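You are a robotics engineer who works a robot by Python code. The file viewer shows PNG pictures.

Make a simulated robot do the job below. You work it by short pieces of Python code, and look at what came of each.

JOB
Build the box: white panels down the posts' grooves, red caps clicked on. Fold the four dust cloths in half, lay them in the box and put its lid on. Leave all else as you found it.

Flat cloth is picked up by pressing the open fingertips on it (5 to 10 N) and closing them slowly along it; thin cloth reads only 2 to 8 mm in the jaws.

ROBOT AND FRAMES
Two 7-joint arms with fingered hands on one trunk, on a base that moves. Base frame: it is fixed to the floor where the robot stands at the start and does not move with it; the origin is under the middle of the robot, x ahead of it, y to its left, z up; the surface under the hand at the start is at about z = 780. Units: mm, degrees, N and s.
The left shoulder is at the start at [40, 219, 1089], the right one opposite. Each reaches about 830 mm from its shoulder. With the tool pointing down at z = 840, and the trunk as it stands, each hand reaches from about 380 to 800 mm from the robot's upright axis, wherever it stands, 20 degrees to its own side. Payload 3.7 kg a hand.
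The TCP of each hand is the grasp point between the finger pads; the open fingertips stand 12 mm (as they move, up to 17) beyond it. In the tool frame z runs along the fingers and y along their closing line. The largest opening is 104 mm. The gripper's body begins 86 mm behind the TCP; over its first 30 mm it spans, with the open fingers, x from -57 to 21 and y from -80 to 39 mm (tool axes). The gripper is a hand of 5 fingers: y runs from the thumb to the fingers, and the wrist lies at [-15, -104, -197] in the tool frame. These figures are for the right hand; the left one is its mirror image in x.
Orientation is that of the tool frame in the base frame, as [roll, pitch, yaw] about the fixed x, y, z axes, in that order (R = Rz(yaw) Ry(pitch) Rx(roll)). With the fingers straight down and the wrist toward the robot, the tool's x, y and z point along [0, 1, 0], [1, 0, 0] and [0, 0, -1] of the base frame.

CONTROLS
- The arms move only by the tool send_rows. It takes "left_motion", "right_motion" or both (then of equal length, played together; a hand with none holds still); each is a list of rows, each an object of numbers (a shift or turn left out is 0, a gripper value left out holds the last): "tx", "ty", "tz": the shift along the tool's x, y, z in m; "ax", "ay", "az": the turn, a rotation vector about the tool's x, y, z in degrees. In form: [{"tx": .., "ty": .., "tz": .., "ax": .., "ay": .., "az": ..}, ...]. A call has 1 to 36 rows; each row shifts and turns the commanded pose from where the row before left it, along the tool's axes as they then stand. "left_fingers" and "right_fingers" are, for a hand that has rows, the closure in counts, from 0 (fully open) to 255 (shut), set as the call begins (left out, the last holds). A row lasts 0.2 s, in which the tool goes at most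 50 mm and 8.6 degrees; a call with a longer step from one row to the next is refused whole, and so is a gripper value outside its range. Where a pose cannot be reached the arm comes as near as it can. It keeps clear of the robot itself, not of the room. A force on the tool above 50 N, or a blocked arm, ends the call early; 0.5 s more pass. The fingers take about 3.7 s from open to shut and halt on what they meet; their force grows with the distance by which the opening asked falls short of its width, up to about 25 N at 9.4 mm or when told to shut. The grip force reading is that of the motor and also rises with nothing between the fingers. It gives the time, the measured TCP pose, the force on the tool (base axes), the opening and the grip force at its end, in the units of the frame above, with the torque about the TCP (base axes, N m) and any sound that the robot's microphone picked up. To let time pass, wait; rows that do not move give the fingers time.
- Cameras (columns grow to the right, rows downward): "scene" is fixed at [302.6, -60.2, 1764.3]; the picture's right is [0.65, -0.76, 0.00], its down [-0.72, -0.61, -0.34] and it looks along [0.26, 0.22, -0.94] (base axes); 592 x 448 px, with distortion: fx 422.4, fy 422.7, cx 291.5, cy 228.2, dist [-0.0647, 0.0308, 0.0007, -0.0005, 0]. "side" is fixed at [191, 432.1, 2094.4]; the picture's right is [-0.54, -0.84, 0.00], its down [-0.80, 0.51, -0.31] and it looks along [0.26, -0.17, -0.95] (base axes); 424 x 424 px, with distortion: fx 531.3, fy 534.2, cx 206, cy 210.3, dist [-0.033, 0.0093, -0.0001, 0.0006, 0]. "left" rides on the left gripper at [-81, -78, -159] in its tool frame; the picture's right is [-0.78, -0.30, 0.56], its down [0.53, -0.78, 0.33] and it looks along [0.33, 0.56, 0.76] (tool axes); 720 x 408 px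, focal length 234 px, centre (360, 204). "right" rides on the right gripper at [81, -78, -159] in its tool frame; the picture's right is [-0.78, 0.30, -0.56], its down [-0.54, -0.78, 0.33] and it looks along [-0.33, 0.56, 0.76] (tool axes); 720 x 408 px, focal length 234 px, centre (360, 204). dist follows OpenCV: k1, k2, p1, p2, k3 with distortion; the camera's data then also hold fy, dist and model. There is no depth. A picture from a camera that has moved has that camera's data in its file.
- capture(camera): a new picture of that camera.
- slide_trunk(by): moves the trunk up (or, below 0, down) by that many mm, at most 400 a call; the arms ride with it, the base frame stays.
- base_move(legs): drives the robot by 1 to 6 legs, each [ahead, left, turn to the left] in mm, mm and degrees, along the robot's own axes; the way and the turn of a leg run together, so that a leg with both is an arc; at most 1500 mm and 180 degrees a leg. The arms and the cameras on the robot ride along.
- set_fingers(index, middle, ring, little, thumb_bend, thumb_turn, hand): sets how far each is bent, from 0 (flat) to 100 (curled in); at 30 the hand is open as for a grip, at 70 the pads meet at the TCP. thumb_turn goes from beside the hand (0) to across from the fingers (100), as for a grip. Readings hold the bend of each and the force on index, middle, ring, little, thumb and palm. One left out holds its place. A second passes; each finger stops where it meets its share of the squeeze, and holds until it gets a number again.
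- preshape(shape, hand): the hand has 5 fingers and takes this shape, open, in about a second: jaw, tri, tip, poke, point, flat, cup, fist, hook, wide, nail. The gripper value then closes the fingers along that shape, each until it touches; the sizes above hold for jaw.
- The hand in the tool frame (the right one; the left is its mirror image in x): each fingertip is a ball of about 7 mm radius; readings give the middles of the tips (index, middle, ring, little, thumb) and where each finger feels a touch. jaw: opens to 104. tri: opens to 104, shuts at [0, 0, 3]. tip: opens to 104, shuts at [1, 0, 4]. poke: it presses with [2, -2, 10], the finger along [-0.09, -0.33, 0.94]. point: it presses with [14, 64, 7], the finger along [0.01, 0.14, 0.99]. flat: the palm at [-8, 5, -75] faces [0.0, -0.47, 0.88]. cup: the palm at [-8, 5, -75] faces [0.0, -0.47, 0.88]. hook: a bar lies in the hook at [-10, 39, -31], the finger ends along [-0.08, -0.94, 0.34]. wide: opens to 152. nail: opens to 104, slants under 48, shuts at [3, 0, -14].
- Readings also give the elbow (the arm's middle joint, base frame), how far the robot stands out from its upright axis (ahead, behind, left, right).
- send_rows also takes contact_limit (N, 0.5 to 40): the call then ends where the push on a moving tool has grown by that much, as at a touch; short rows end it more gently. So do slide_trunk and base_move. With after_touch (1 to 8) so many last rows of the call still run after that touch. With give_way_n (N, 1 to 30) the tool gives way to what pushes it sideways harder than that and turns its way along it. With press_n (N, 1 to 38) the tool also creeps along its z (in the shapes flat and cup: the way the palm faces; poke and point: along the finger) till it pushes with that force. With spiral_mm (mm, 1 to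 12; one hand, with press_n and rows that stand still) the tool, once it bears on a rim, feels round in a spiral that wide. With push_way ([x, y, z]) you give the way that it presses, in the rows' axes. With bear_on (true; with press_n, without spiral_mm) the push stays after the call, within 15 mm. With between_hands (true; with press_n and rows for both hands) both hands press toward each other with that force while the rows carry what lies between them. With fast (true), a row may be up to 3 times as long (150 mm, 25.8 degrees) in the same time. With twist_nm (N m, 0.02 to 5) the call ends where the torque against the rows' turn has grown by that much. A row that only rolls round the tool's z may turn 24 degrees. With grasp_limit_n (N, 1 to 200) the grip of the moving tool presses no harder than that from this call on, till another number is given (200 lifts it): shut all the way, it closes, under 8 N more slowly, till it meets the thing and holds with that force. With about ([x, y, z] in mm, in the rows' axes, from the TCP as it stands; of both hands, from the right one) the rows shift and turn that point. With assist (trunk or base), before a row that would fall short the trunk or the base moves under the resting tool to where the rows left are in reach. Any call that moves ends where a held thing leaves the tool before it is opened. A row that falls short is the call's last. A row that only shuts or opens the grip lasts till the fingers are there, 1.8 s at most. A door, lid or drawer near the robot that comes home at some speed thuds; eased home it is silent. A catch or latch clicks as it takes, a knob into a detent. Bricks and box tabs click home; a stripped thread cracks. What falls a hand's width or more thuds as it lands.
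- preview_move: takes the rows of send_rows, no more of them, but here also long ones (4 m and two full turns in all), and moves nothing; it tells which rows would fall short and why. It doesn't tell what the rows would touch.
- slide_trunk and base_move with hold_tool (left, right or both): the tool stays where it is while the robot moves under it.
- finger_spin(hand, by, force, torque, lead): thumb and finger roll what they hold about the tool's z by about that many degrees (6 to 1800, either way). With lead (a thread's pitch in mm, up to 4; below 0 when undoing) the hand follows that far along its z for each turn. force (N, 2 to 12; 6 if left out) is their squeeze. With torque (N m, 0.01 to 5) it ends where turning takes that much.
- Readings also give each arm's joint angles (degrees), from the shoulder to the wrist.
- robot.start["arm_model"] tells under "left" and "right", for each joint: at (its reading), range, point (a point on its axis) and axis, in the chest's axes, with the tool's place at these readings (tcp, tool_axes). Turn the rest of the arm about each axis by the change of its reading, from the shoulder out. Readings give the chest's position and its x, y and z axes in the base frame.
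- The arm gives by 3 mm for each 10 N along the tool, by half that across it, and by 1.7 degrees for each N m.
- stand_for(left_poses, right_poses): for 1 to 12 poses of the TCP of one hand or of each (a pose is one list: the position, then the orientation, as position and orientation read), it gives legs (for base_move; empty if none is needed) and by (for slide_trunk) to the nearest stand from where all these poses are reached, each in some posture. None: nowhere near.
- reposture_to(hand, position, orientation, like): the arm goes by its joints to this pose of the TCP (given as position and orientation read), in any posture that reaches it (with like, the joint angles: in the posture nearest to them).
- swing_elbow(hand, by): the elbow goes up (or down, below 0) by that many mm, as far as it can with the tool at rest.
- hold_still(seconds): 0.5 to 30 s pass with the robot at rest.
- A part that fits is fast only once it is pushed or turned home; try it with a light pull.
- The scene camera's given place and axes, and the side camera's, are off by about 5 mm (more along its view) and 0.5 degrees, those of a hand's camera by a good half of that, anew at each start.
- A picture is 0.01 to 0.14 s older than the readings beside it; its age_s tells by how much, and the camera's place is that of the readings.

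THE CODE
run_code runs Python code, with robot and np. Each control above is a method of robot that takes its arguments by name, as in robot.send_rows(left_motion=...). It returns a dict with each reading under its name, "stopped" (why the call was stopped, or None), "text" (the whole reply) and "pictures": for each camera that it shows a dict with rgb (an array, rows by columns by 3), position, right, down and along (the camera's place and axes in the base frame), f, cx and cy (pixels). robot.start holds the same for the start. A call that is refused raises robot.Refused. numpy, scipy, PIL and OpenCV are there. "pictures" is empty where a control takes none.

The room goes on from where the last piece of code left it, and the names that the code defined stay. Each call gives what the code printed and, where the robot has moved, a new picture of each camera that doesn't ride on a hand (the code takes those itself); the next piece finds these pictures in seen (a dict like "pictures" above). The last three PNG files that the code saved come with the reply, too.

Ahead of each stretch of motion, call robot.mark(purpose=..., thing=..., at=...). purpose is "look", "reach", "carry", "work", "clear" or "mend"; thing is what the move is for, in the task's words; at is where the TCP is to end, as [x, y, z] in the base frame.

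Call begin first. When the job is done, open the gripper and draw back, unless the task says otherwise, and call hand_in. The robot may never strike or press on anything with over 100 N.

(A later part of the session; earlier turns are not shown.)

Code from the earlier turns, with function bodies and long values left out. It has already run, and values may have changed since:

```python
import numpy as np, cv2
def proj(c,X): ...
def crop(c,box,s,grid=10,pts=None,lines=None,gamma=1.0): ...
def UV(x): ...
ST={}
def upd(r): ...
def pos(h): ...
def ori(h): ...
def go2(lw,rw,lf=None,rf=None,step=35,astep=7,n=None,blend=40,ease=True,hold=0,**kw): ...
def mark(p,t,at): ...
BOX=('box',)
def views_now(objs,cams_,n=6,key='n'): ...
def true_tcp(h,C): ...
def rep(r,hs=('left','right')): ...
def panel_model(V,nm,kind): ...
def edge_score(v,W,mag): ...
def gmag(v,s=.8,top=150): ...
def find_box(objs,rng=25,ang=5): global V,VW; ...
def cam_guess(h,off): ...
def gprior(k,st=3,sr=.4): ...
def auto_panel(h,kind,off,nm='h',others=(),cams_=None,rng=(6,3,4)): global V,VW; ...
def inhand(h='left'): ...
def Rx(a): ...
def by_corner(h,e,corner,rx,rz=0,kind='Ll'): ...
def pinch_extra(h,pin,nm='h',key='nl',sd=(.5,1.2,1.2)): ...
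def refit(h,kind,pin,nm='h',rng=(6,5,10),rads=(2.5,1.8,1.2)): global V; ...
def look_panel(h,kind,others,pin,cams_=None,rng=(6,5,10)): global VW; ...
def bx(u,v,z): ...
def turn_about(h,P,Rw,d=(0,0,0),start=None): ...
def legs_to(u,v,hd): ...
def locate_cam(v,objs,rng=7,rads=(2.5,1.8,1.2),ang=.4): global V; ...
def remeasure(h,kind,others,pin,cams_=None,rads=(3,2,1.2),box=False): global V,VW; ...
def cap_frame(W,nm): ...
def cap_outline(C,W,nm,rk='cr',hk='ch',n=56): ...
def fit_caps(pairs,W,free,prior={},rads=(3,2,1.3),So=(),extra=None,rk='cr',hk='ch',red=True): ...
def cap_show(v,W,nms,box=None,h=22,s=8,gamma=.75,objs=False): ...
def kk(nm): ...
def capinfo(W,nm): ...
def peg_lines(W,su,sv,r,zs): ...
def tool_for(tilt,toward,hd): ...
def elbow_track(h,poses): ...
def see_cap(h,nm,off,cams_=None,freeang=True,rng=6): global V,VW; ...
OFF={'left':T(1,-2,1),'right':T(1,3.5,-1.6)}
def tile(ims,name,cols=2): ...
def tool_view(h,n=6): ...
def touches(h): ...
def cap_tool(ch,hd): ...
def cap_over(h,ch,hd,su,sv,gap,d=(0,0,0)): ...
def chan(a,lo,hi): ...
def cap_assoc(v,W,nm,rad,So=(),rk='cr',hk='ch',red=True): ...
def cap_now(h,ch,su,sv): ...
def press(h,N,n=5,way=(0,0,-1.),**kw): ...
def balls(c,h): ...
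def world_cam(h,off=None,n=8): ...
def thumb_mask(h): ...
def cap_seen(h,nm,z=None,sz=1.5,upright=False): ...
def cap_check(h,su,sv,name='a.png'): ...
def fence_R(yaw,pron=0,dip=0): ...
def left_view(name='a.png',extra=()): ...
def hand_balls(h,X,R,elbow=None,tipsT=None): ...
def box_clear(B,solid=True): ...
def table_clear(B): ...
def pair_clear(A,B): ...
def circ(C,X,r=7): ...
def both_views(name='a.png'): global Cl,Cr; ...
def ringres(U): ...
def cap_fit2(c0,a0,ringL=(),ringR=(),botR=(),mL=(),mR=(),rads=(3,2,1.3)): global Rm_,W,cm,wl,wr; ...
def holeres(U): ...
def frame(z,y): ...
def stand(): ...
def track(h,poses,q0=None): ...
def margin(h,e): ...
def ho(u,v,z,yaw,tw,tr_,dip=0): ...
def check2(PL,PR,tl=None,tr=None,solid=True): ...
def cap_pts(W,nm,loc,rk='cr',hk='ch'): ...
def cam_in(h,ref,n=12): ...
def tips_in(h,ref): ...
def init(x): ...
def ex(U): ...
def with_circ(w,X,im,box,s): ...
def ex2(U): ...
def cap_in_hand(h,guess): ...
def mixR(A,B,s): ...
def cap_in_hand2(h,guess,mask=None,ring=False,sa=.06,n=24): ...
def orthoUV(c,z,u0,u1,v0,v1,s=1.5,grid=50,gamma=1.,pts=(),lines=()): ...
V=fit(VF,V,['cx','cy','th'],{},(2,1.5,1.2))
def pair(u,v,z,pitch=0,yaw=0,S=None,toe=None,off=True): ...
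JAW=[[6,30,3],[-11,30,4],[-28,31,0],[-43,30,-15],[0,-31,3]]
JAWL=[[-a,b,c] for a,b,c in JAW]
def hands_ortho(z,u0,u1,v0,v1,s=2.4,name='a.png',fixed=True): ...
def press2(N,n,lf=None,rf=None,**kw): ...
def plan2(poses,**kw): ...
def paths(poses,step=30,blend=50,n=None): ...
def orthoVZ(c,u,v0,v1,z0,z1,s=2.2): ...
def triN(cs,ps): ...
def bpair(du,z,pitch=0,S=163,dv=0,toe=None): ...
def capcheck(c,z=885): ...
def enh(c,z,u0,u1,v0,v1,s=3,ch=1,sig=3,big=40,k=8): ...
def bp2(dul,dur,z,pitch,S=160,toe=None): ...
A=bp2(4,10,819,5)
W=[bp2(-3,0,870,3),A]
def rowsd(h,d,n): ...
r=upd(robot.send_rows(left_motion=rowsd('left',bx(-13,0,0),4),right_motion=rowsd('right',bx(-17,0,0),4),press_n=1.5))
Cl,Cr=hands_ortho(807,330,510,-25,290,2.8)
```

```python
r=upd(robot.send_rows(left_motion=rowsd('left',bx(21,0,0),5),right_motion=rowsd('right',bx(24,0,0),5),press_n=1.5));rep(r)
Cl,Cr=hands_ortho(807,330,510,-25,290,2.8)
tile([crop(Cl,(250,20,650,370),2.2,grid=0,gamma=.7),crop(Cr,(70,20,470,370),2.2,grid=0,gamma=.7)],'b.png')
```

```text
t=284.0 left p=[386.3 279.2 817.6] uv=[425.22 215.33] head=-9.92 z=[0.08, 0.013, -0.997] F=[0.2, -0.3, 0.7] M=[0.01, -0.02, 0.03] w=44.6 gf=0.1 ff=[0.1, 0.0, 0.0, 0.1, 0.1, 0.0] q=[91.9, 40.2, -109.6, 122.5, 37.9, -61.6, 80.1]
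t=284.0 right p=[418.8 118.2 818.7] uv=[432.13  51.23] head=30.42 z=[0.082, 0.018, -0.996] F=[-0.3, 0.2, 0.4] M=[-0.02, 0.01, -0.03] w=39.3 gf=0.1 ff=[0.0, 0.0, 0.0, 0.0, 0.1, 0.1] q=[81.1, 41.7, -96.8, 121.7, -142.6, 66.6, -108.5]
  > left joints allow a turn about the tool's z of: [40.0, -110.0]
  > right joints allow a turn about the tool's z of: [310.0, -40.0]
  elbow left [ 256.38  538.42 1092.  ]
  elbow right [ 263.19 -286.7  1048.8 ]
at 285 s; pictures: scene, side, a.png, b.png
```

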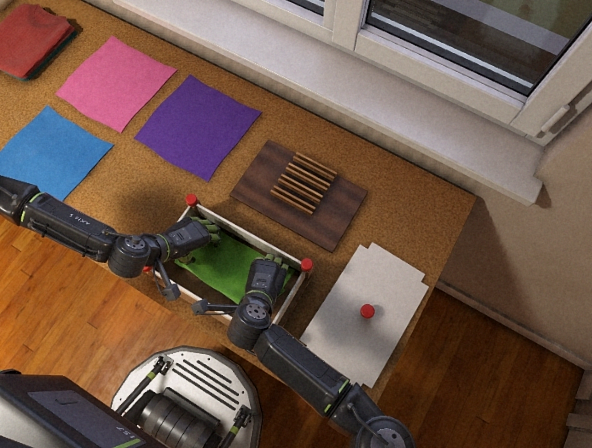

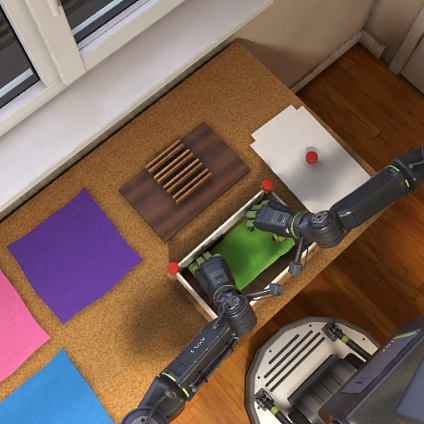

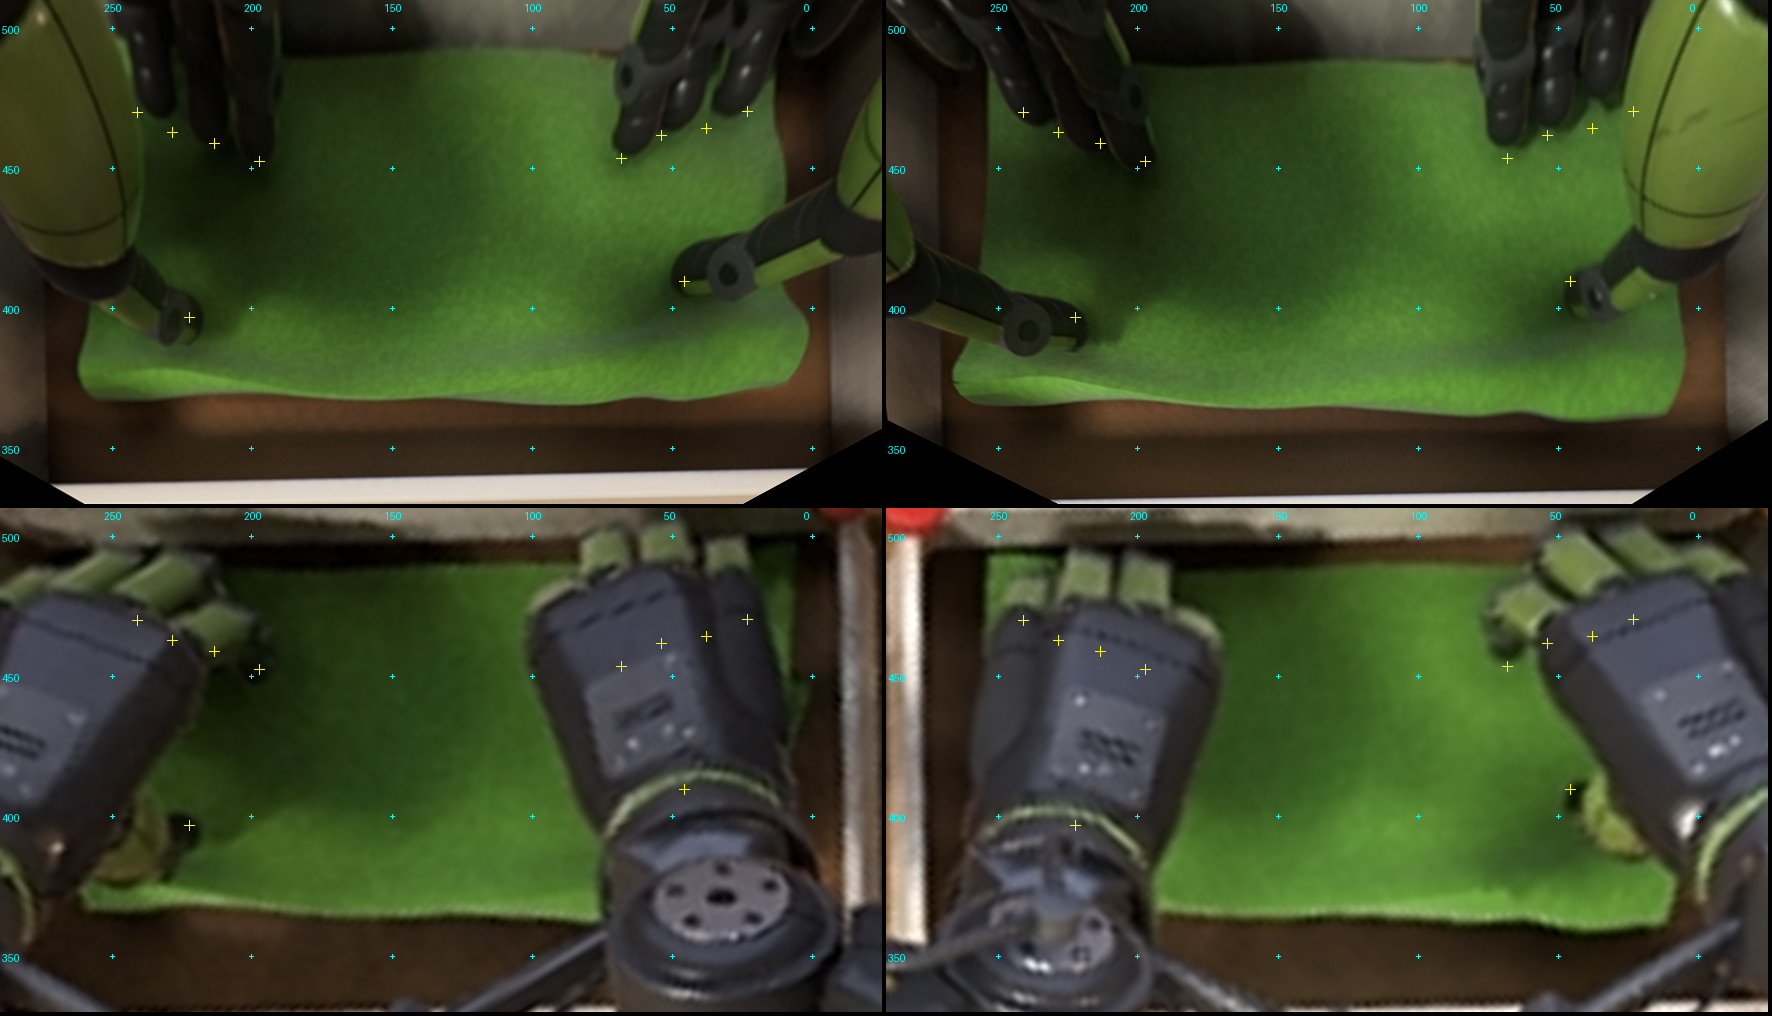

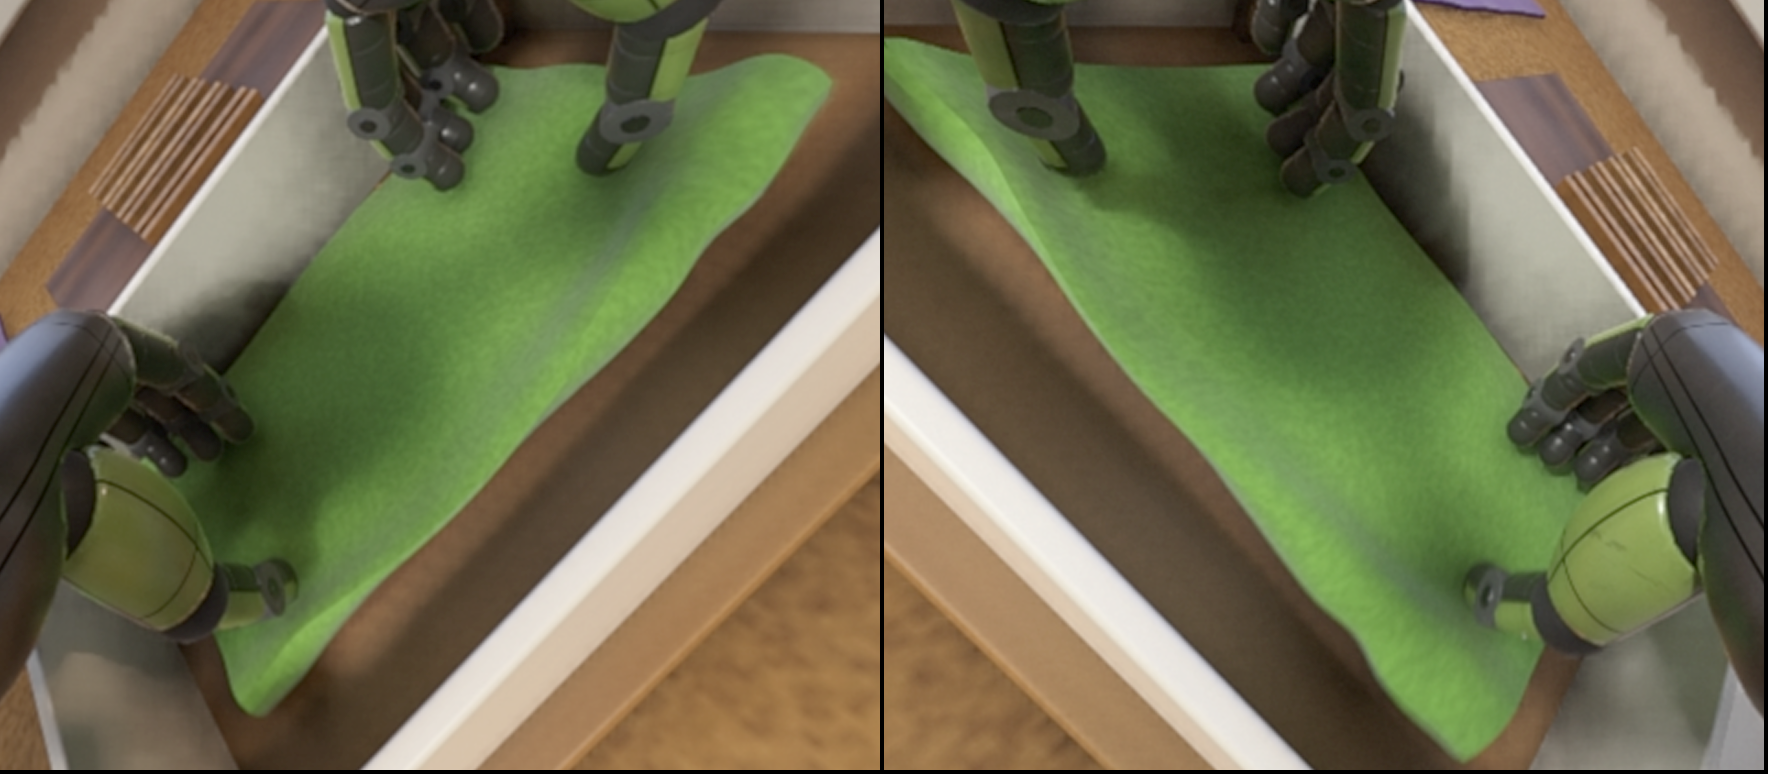

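```python
rr=robot.capture(camera='left'); print({k:rr[k] for k in rr if 'width' in k or 'fingertips' in k or k in('left_force','right_force')})
J33=[[6,23.5,4],[-11,23.5,4],[-28,24.5,0],[-43,25,-13],[0,-25,3]];J33L=[[-a,b,c] for a,b,c in J33]
for pt,du in((0,-33),(-2,-35),(0,-36)):
    A=bp2(du+1,du,819.5,pt,S=163)
    print([UV(A[i][0]+OFF[h]+A[i][1]@np.array((J33L,J33)[i][k])) for i,h in enumerate(('left','right')) for k in(4,0)])
    PL,PR=paths([bp2(5,10,845,3),bp2(du+3,du+2,845,pt),A],step=14,blend=15)
    check2(PL,PR,J33L,J33,solid=False)
```

```text
{}
[array([357.34, 222.18, 816.5 ]), array([401.27, 200.75, 815.5 ]), array([359.64,  42.09, 816.5 ]), array([402.75,  65.11, 815.5 ])]
rows: boxL boxR tabL tabR pair errL errR elbL elbR
[[  12   14   23   27   22   12    8    7]
 [   7   11   21   27   23   12    8    6]
 [  31   41   52   55   54   45   35   30]
 [  33   43   54   56   56   47   36   31]
 [  13   14   14   14   14   15   16   17]
 [   0    0    0    0    0    0    0    0]
 [   0    0    0    0    0    0    0    0]
 [1096 1103 1110 1112 1112 1107 1100 1097]
 [1052 1058 1064 1066 1066 1061 1055 1052]]
[ 249.63  544.76 1097.38    0.     92.86   41.92 -109.89  128.68   42.2   -64.28   81.42] [ 260.8  -293.37 1051.59    0.     81.43   43.07  -96.95  128.81 -138.58   71.58 -105.26]
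[array([355.25, 222.14, 817.32]), array([399.12, 200.71, 814.8 ]), array([357.55,  42.05, 817.32]), array([400.6 ,  65.07, 814.8 ])]
rows: boxL boxR tabL tabR pair errL errR elbL elbR
[[  12   15   24   27   22   12    9    7]
 [   7   11   21   27   23   12    8    6]
 [  31   42   52   55   55   45   35   30]
 [  33   44   54   56   56   47   36   30]
 [  13   14   14   14   14   15   16   17]
 [   0    0    0    0    0    0    0    0]
 [   0    0    0    0    0    0    0    0]
 [1096 1103 1110 1113 1114 1109 1103 1100]
 [1052 1059 1065 1067 1067 1063 1057 1054]]
[ 249.89  544.34 1099.96    0.     93.43   41.82 -109.69  127.85   45.43  -63.53   80.03] [ 261.47 -292.93 1053.7     0.     81.91   42.97  -96.59  127.98 -135.54   71.21 -106.32]
[array([354.35, 222.12, 816.5 ]), array([398.27, 200.7 , 815.5 ]), array([356.64,  42.03, 816.5 ]), array([399.75,  65.05, 815.5 ])]
rows: boxL boxR tabL tabR pair errL errR elbL elbR
[[  12   15   24   27   20   10    6    4]
 [   7   11   22   27   21    9    5    3]
 [  32   42   52   55   55   45   35   30]
 [  33   44   54   56   56   47   36   31]
 [  13   14   14   14   14   15   16   17]
 [   0    0    0    0    0    0    0    0]
 [   0    0    0    0    0    0    0    0]
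 [1096 1103 1110 1112 1112 1107 1100 1097]
 [1052 1059 1065 1066 1066 1061 1054 1051]]
[ 249.33  545.12 1097.11    0.     92.8    42.   -109.94  129.28   41.92  -64.67   81.83] [ 260.47 -293.72 1051.3     0.     81.36   43.15  -97.02  129.4  -138.83   71.94 -104.86]
at 285 s; pictures: none, as the robot has not moved
```

```python
A=bp2(-31,-33,820,-1,S=163)
mark('mend','green dust cloth: take its fold again',A[1][0])
W=[bp2(6,11,846,3),bp2(-30,-32,846,-1,S=163),A]
r=go2([w[0] for w in W],[w[1] for w in W],lf=175,rf=175,step=14,blend=15,hold=1)
print(ST['left_fingertips'],ST['right_fingertips'])
Cl,Cr=hands_ortho(807,330,510,-25,290,2.8)
tile([crop(Cl,(250,20,650,370),2.2,grid=0,gamma=.7),crop(Cr,(70,20,470,370),2.2,grid=0,gamma=.7)],'b.png')
```

```text
t=286.5 left p=[342.7 274.1 818.8] uv=[381.36 217.12] head=-9.80 z=[-0.008, -0.006, -1.0] F=[-0.1, 0.1, 0.4] M=[0.0, -0.01, 0.01] w=31.0 gf=0.0 ff=[0.0, 0.0, 0.0, 0.1, 0.0, 0.0] q=[92.9, 41.9, -109.5, 128.5, 43.0, -64.4, 81.2]
t=286.5 right p=[370.3 107.6 819.9] uv=[382.57  48.35] head=29.80 z=[-0.011, -0.002, -1.0] F=[0.0, 0.2, 0.0] M=[-0.03, 0.0, -0.02] w=34.0 gf=0.0 ff=[0.0, 0.1, 0.0, 0.0, 0.1, 0.0] q=[81.3, 43.2, -96.4, 128.8, -137.8, 71.8, -105.6]
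  > left joints allow a turn about the tool's z of: [40.0, -100.0]
  > right joints allow a turn about the tool's z of: [300.0, -40.0]
  elbow left [ 250.42  545.54 1097.  ]
  elbow right [ 259.57 -292.3  1052.  ]
[[-5.9, 23.1, 4.4], [11.3, 21.9, 3.7], [27.5, 24.4, 0.3], [42.6, 26.4, -11.7], [0.0, -24.2, 3.1]] [[5.7, 23.5, 4.3], [-11.0, 23.9, 4.3], [-28.1, 23.6, 0.5], [-42.7, 25.9, -12.6], [0.0, -24.4, 3.4]]
at 287 s; pictures: scene, side, a.png, b.png
```

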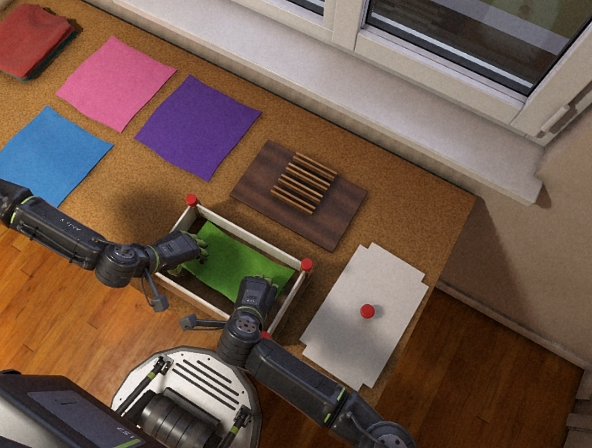

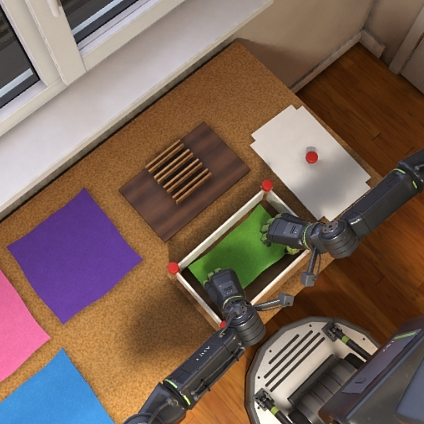

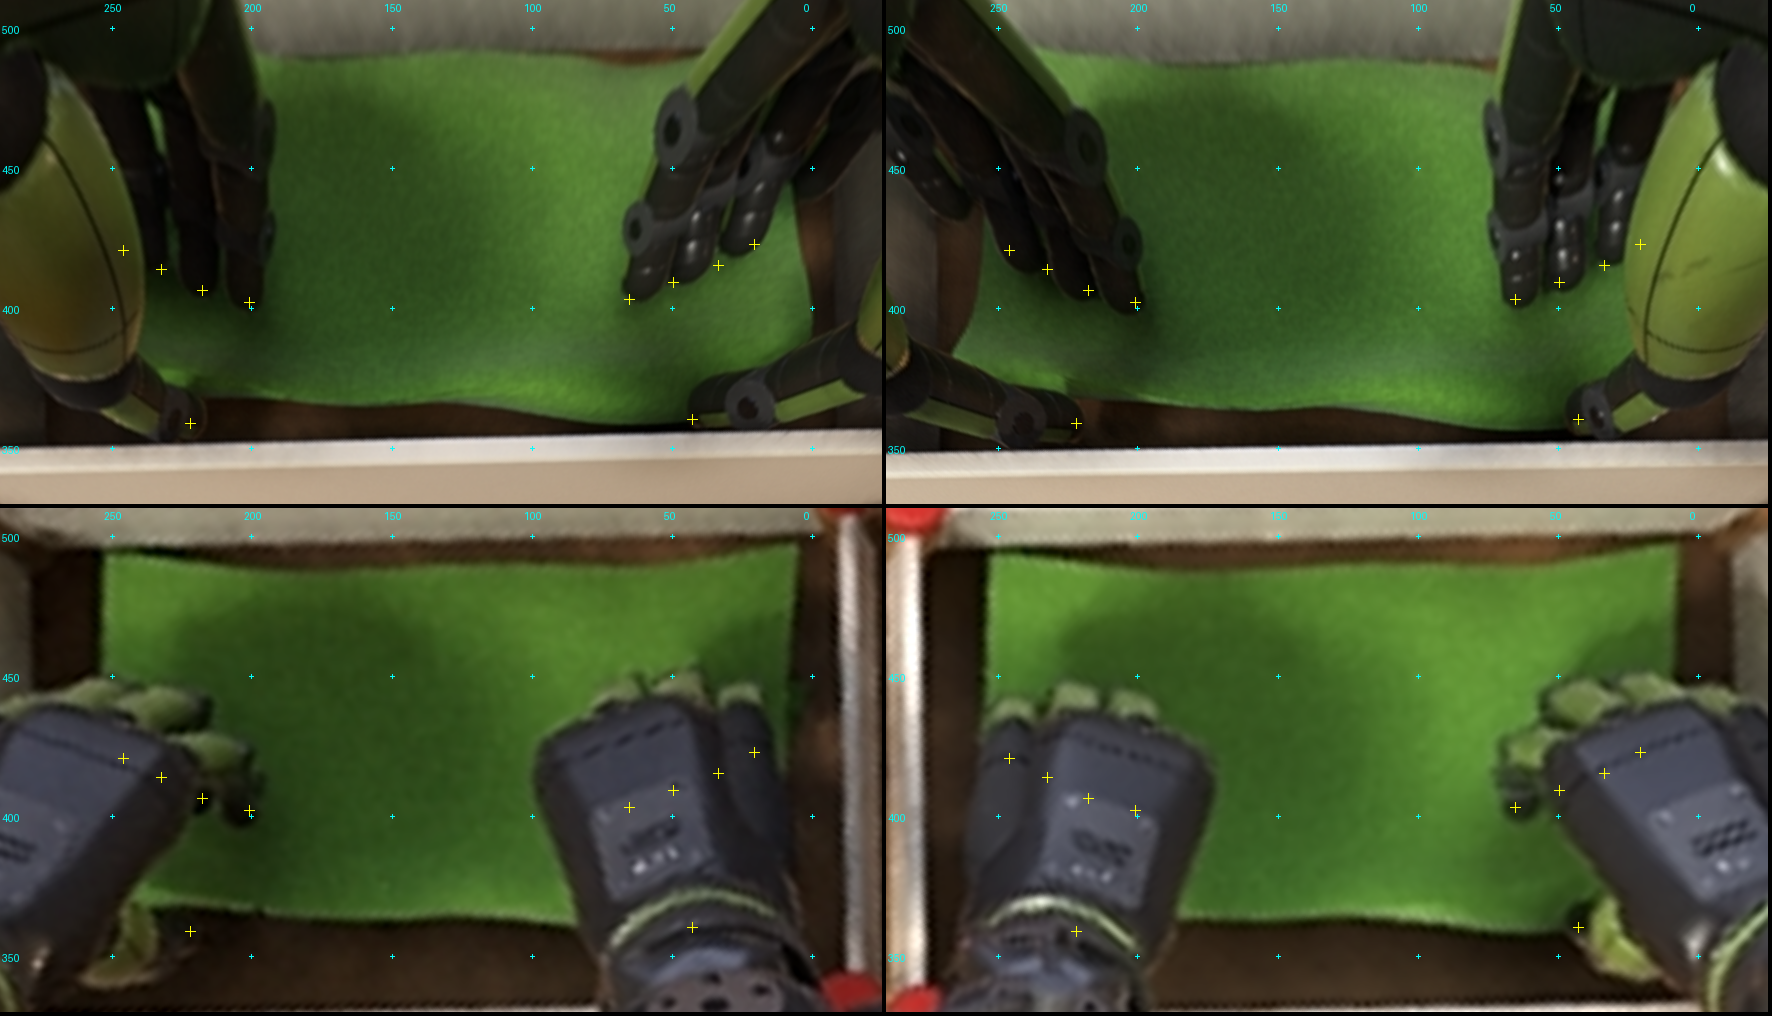

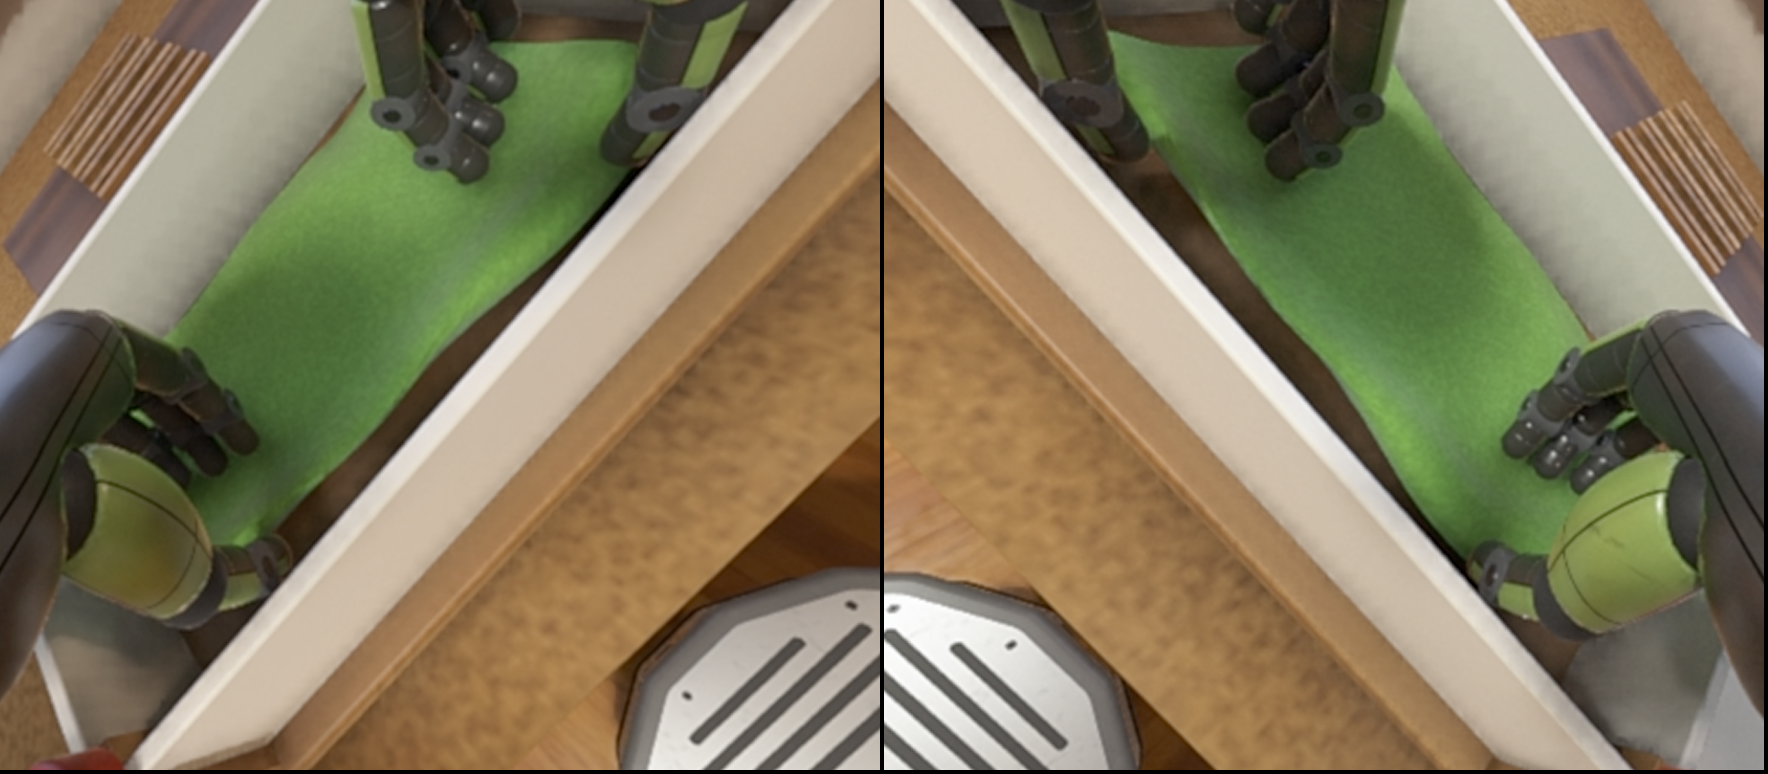

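```python
r=upd(robot.send_rows(left_motion=[{'tz':-.0007},{'tx':0.},{'tx':0.}],right_motion=[{'tx':0.}]*3,left_fingers=212,right_fingers=212))
Cl=world_cam('left');Cr=world_cam('right')
tile([crop(Cl,(250,20,650,370),2.2,grid=0,gamma=.7),crop(Cr,(70,20,470,370),2.2,grid=0,gamma=.7)],'b.png'); rep(r)
```

```text
STOPPED: stopped in row 3 (left hand): the held thing left the tool; the commanded pose is now the measured one
t=288.5 left p=[342.1 274.3 819.9] uv=[380.8  217.41] head=-9.90 z=[-0.008, -0.004, -1.0] F=[-0.1, -0.2, 0.0] M=[0.02, -0.02, 0.03] w=14.9 gf=0.0 ff=[0.0, 0.1, 0.0, 0.0, 0.0, 0.0] q=[93.1, 42.0, -109.5, 128.7, 43.1, -64.5, 81.2]
t=288.5 right p=[370.4 107.5 820.1] uv=[382.66  48.23] head=29.80 z=[-0.011, -0.002, -1.0] F=[-0.1, 0.3, 0.1] M=[-0.04, 0.0, -0.02] w=10.6 gf=1.0 ff=[0.1, 0.1, 0.1, 0.0, 0.0, 0.1] q=[81.4, 43.2, -96.4, 128.8, -137.8, 71.8, -105.6]
  > left_mean force: [-0.18, -0.21, -0.03]
  > right_mean force: [-0.04, 0.27, 0.05]
  > left joints allow a turn about the tool's z of: [40.0, -100.0]
  > right joints allow a turn about the tool's z of: [300.0, -40.0]
  > stopped in row 3 (left hand): the held thing left the tool; the commanded pose is now the measured one
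  elbow left [ 249.61  546.78 1097.9 ]
  elbow right [ 259.57 -292.3  1052.  ]
at 288 s; pictures: scene, side, b.png
```

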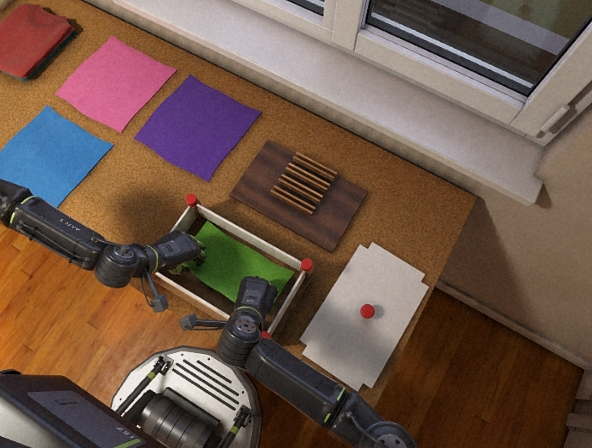

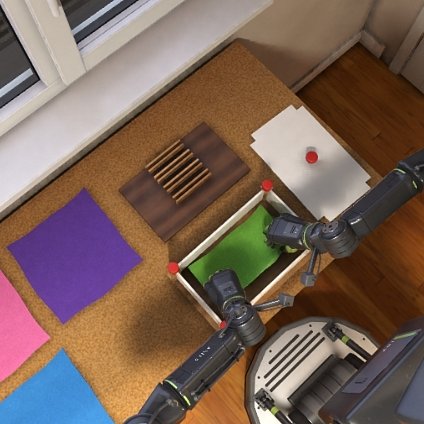

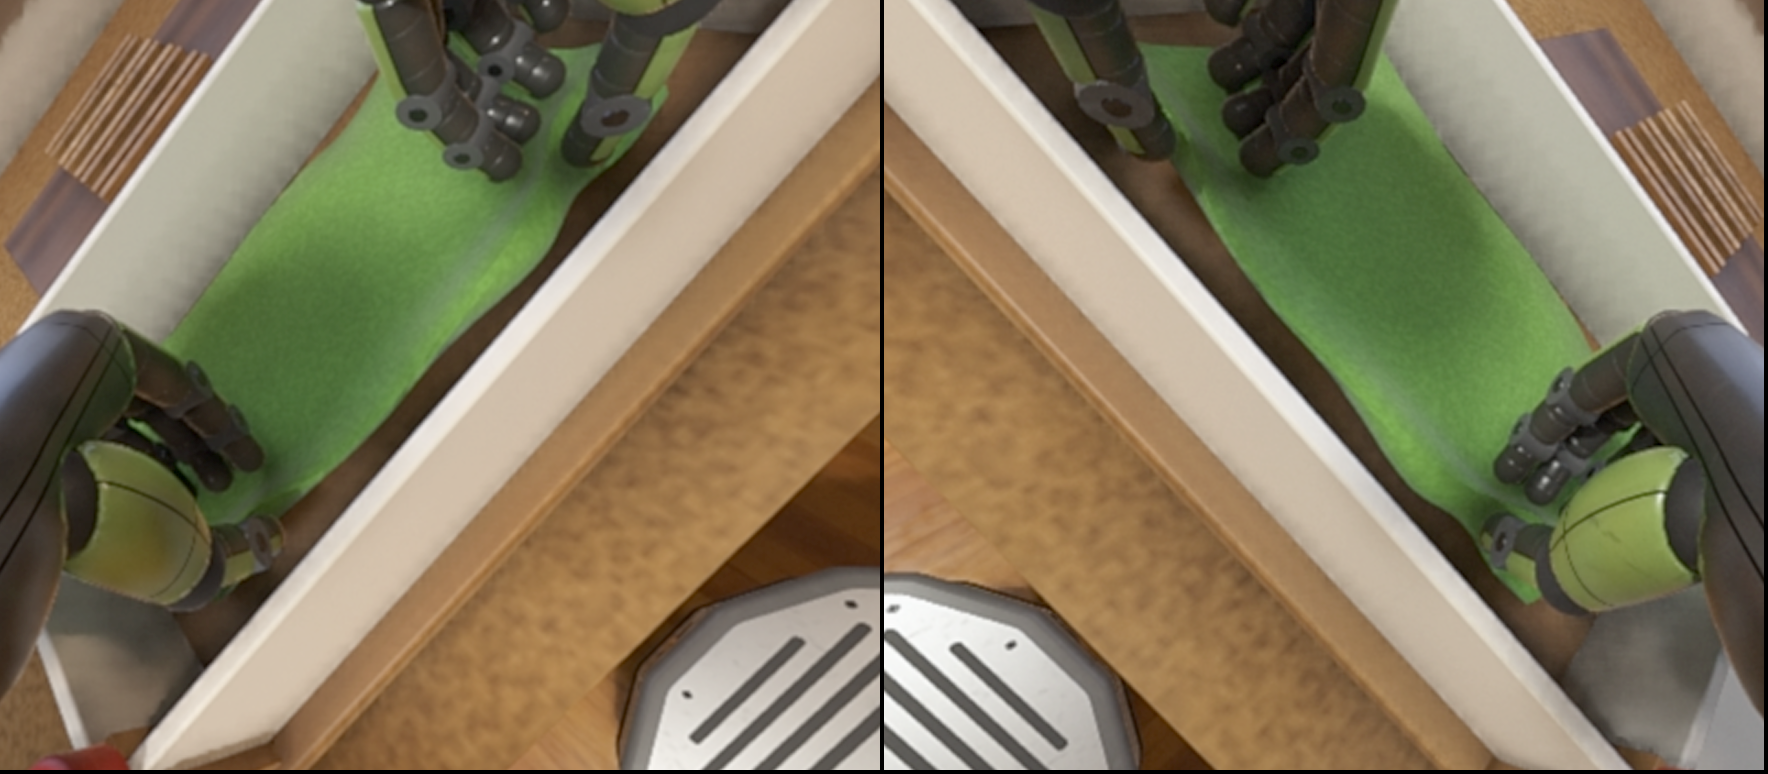

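```python
r=press2(3,6,lf=255,rf=255)
print(ST['left_fingertips'],ST['right_fingertips'])
Cl=world_cam('left');Cr=world_cam('right')
tile([crop(Cl,(250,20,650,370),2.2,grid=0,gamma=.7),crop(Cr,(70,20,470,370),2.2,grid=0,gamma=.7)],'b.png')
```

```text
t=291.1 left p=[342.1 274.1 816.5] uv=[380.77 217.21] head=-9.90 z=[-0.006, -0.004, -1.0] F=[1.0, -0.9, 2.6] M=[0.0, -0.01, 0.01] w=0.0 gf=24.8 ff=[0.1, 0.1, 0.0, 0.0, 0.1, 0.0] q=[92.4, 41.9, -109.6, 128.4, 42.4, -64.4, 81.3]
t=291.1 right p=[370.5 108.  815. ] uv=[382.83  48.71] head=29.80 z=[-0.008, -0.0, -1.0] F=[-0.6, 0.9, 2.8] M=[-0.01, -0.12, -0.03] w=3.6 gf=24.9 ff=[0.0, 0.1, 0.1, 0.1, 0.1, 0.1] q=[80.7, 43.0, -96.7, 128.4, -138.8, 71.4, -105.4]
  > left_mean force: [0.87, -0.96, 2.76]
  > right_mean force: [-0.53, 0.71, 2.85]
  > left joints allow a turn about the tool's z of: [40.0, -100.0]
  > right joints allow a turn about the tool's z of: [300.0, -40.0]
  elbow left [ 250.36  545.75 1095.  ]
  elbow right [ 259.39 -292.17 1049.  ]
[[-7.1, 4.2, 5.3], [10.8, 6.4, 5.0], [27.3, 0.2, 1.5], [43.0, 1.7, -12.3], [-0.6, -9.7, 4.9]] [[8.0, 8.7, 3.7], [-12.0, 8.8, 4.1], [-28.3, 2.7, 0.7], [-43.0, 5.1, -11.7], [1.4, -8.4, 1.9]]
at 291 s; pictures: scene, side, b.png
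```

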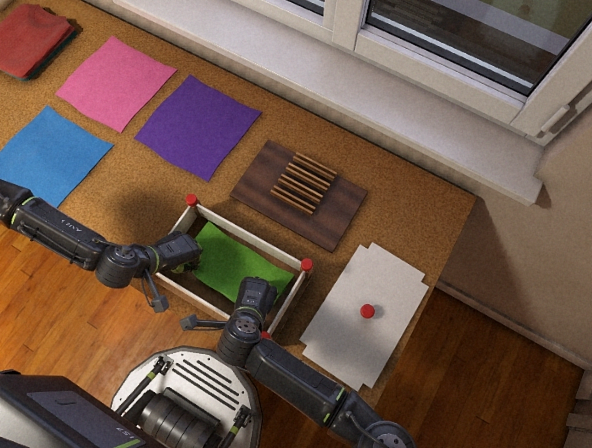

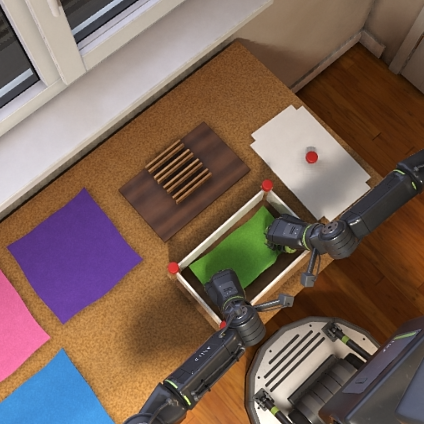

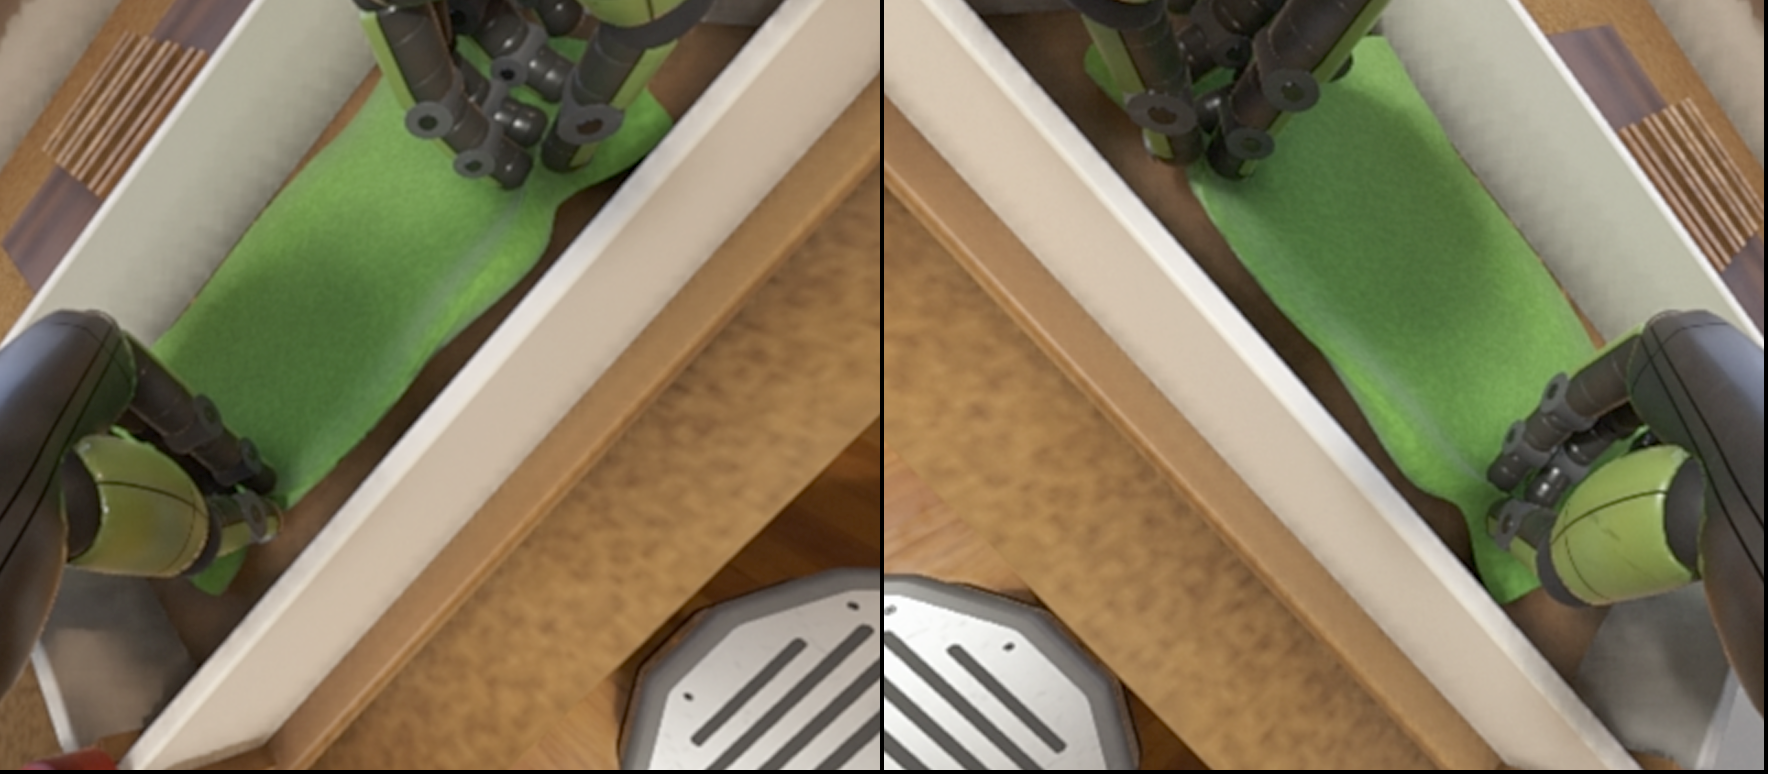

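```python
W=[bp2(-22,-23,858,0,S=162)]
r=go2([w[0] for w in W],[w[1] for w in W],step=12)
Cl=world_cam('left');Cr=world_cam('right')
tile([crop(Cl,(250,20,650,370),2.2,grid=0,gamma=.7),crop(Cr,(70,20,470,370),2.2,grid=0,gamma=.7)],'b.png')
```

```text
t=292.7 left p=[352.1 275.3 856. ] uv=[390.83 216.83] head=-9.80 z=[-0.003, 0.001, -1.0] F=[-0.1, 0.0, -0.4] M=[-0.03, -0.04, 0.0] w=0.0 gf=25.3 ff=[0.0, 0.0, 0.1, 0.0, 0.0, 0.0] q=[97.4, 42.3, -106.1, 128.3, 50.6, -65.8, 77.5]
t=292.7 right p=[379.8 109.3 856.5] uv=[392.22  48.54] head=29.80 z=[0.002, -0.001, -1.0] F=[-0.2, 0.2, -0.5] M=[0.02, -0.07, -0.02] w=1.7 gf=24.8 ff=[0.0, 0.0, 0.0, 0.0, 0.1, 0.0] q=[85.7, 43.3, -93.3, 128.7, -131.5, 73.5, -108.0]
  > left joints allow a turn about the tool's z of: [220.0, -100.0]
  > right joints allow a turn about the tool's z of: [310.0, -40.0]
  elbow left [ 247.72  546.98 1117.1 ]
  elbow right [ 261.49 -292.31 1072.  ]
at 293 s; pictures: scene, side, b.png
```

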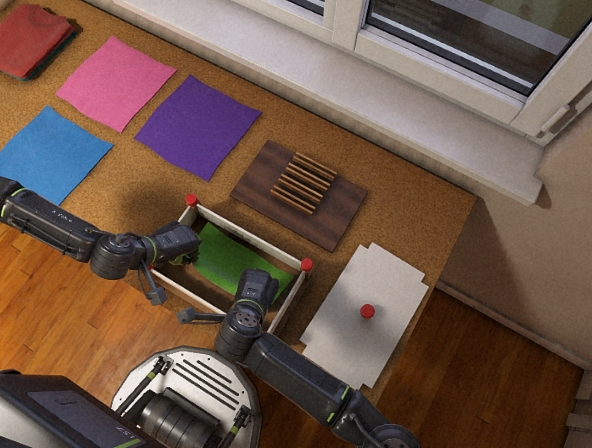

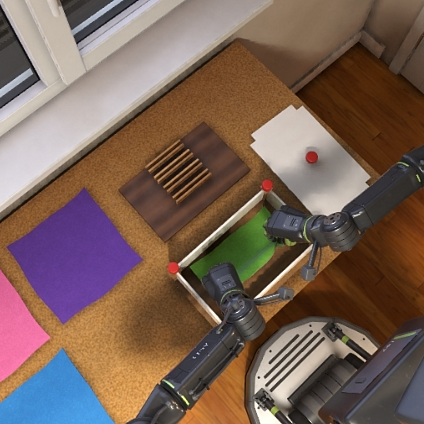

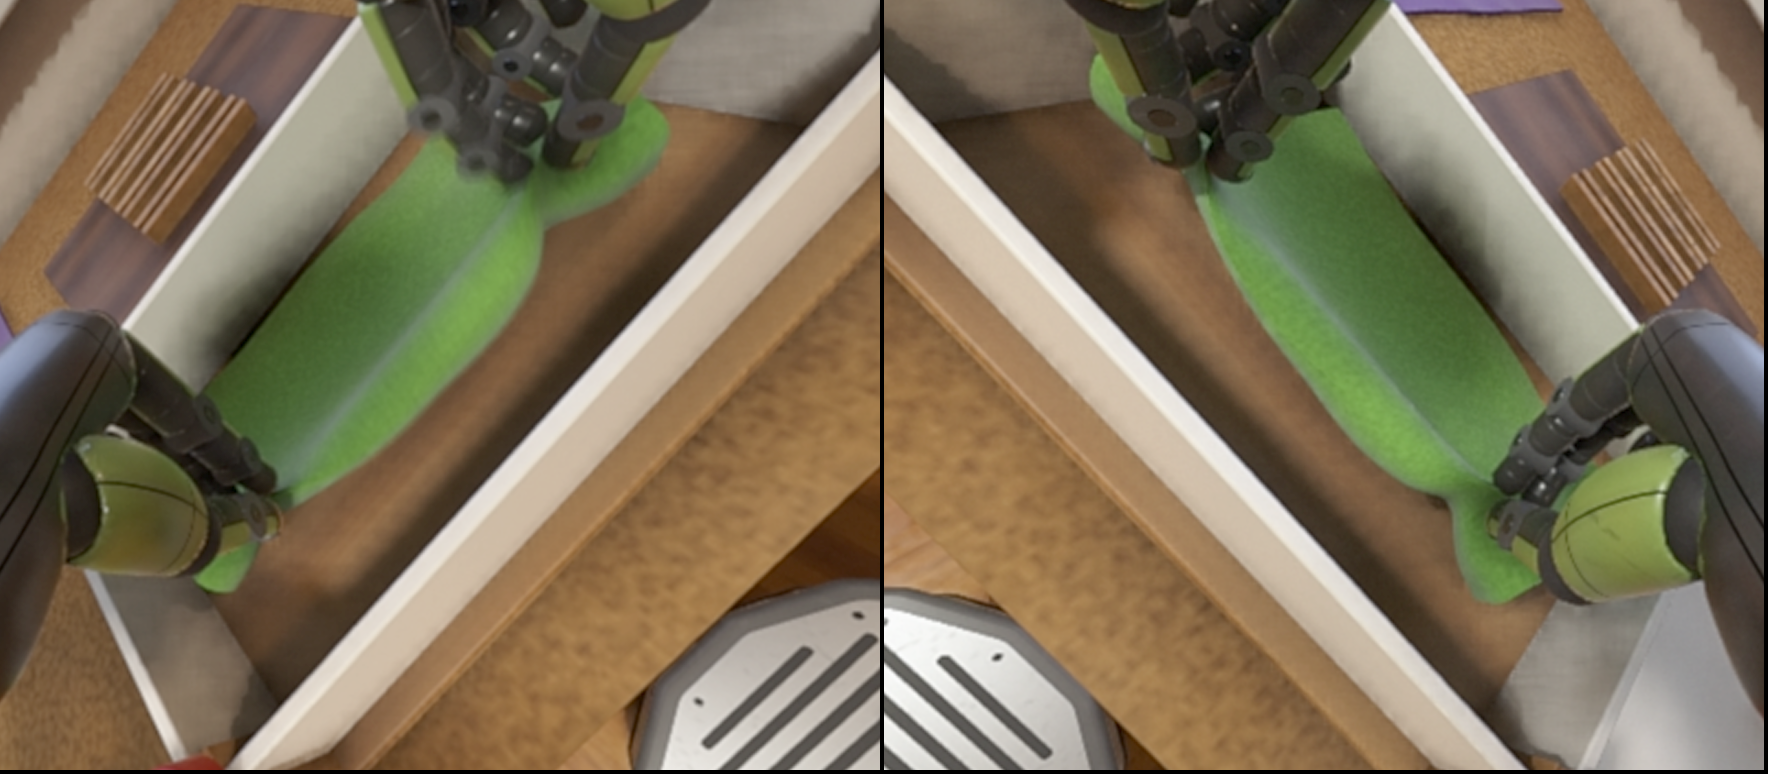

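```python
mark('mend','green dust cloth: lay it anew with even halves',bpair(-33,824)[1][0])
W=[bpair(5,950,0,S=161),bpair(45,1030,0,S=161)]
r=go2([w[0] for w in W],[w[1] for w in W],step=25)
Cl=world_cam('left');Cr=world_cam('right');VS=views_now([BOX],('scene','side'));Cs,Cd=[v.C(V) for v in VS]
def hangview():
    c0=(pos('left')+pos('right'))/2-[0,0,70]
    ims=[]
    for c,hh in((Cl,150),(Cr,150),(Cs,70),(Cd,85)):
        p=proj(c,c0); 
        ims.append(crop(c,(max(0,int(p[0]-hh)),max(0,int(p[1]-hh)),int(p[0]+hh),min(c['rgb'].shape[0],int(p[1]+hh))),700/(2*hh),grid=20))
    tile(ims,'a.png')
hangview()
```

```text
t=295.4 left p=[ 417.2  285.9 1029.9] uv=[456.79 217.12] head=-10.10 z=[-0.002, -0.001, -1.0] F=[-0.2, -0.3, -0.1] M=[0.02, -0.01, 0.02] w=0.0 gf=24.8 ff=[0.1, 0.0, 0.0, 0.0, 0.0, 0.0] q=[114.8, 38.7, -94.5, 108.5, 82.8, -70.9, 53.6]
t=295.4 right p=[ 447.8  122.3 1031.2] uv=[461.42  50.74] head=30.50 z=[-0.005, -0.003, -1.0] F=[-0.1, 0.3, -0.6] M=[0.0, -0.05, -0.03] w=1.7 gf=24.6 ff=[0.0, 0.1, 0.0, 0.0, 0.1, 0.0] q=[103.5, 37.7, -80.1, 107.7, -102.6, 80.6, -128.6]
  > left joints allow a turn about the tool's z of: [140.0, -150.0]
  > right joints allow a turn about the tool's z of: [150.0, -30.0]
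  elbow left [ 237.71  530.45 1199.1 ]
  elbow right [ 272.54 -267.93 1156.  ]
at 296 s; pictures: scene, side, a.png
```

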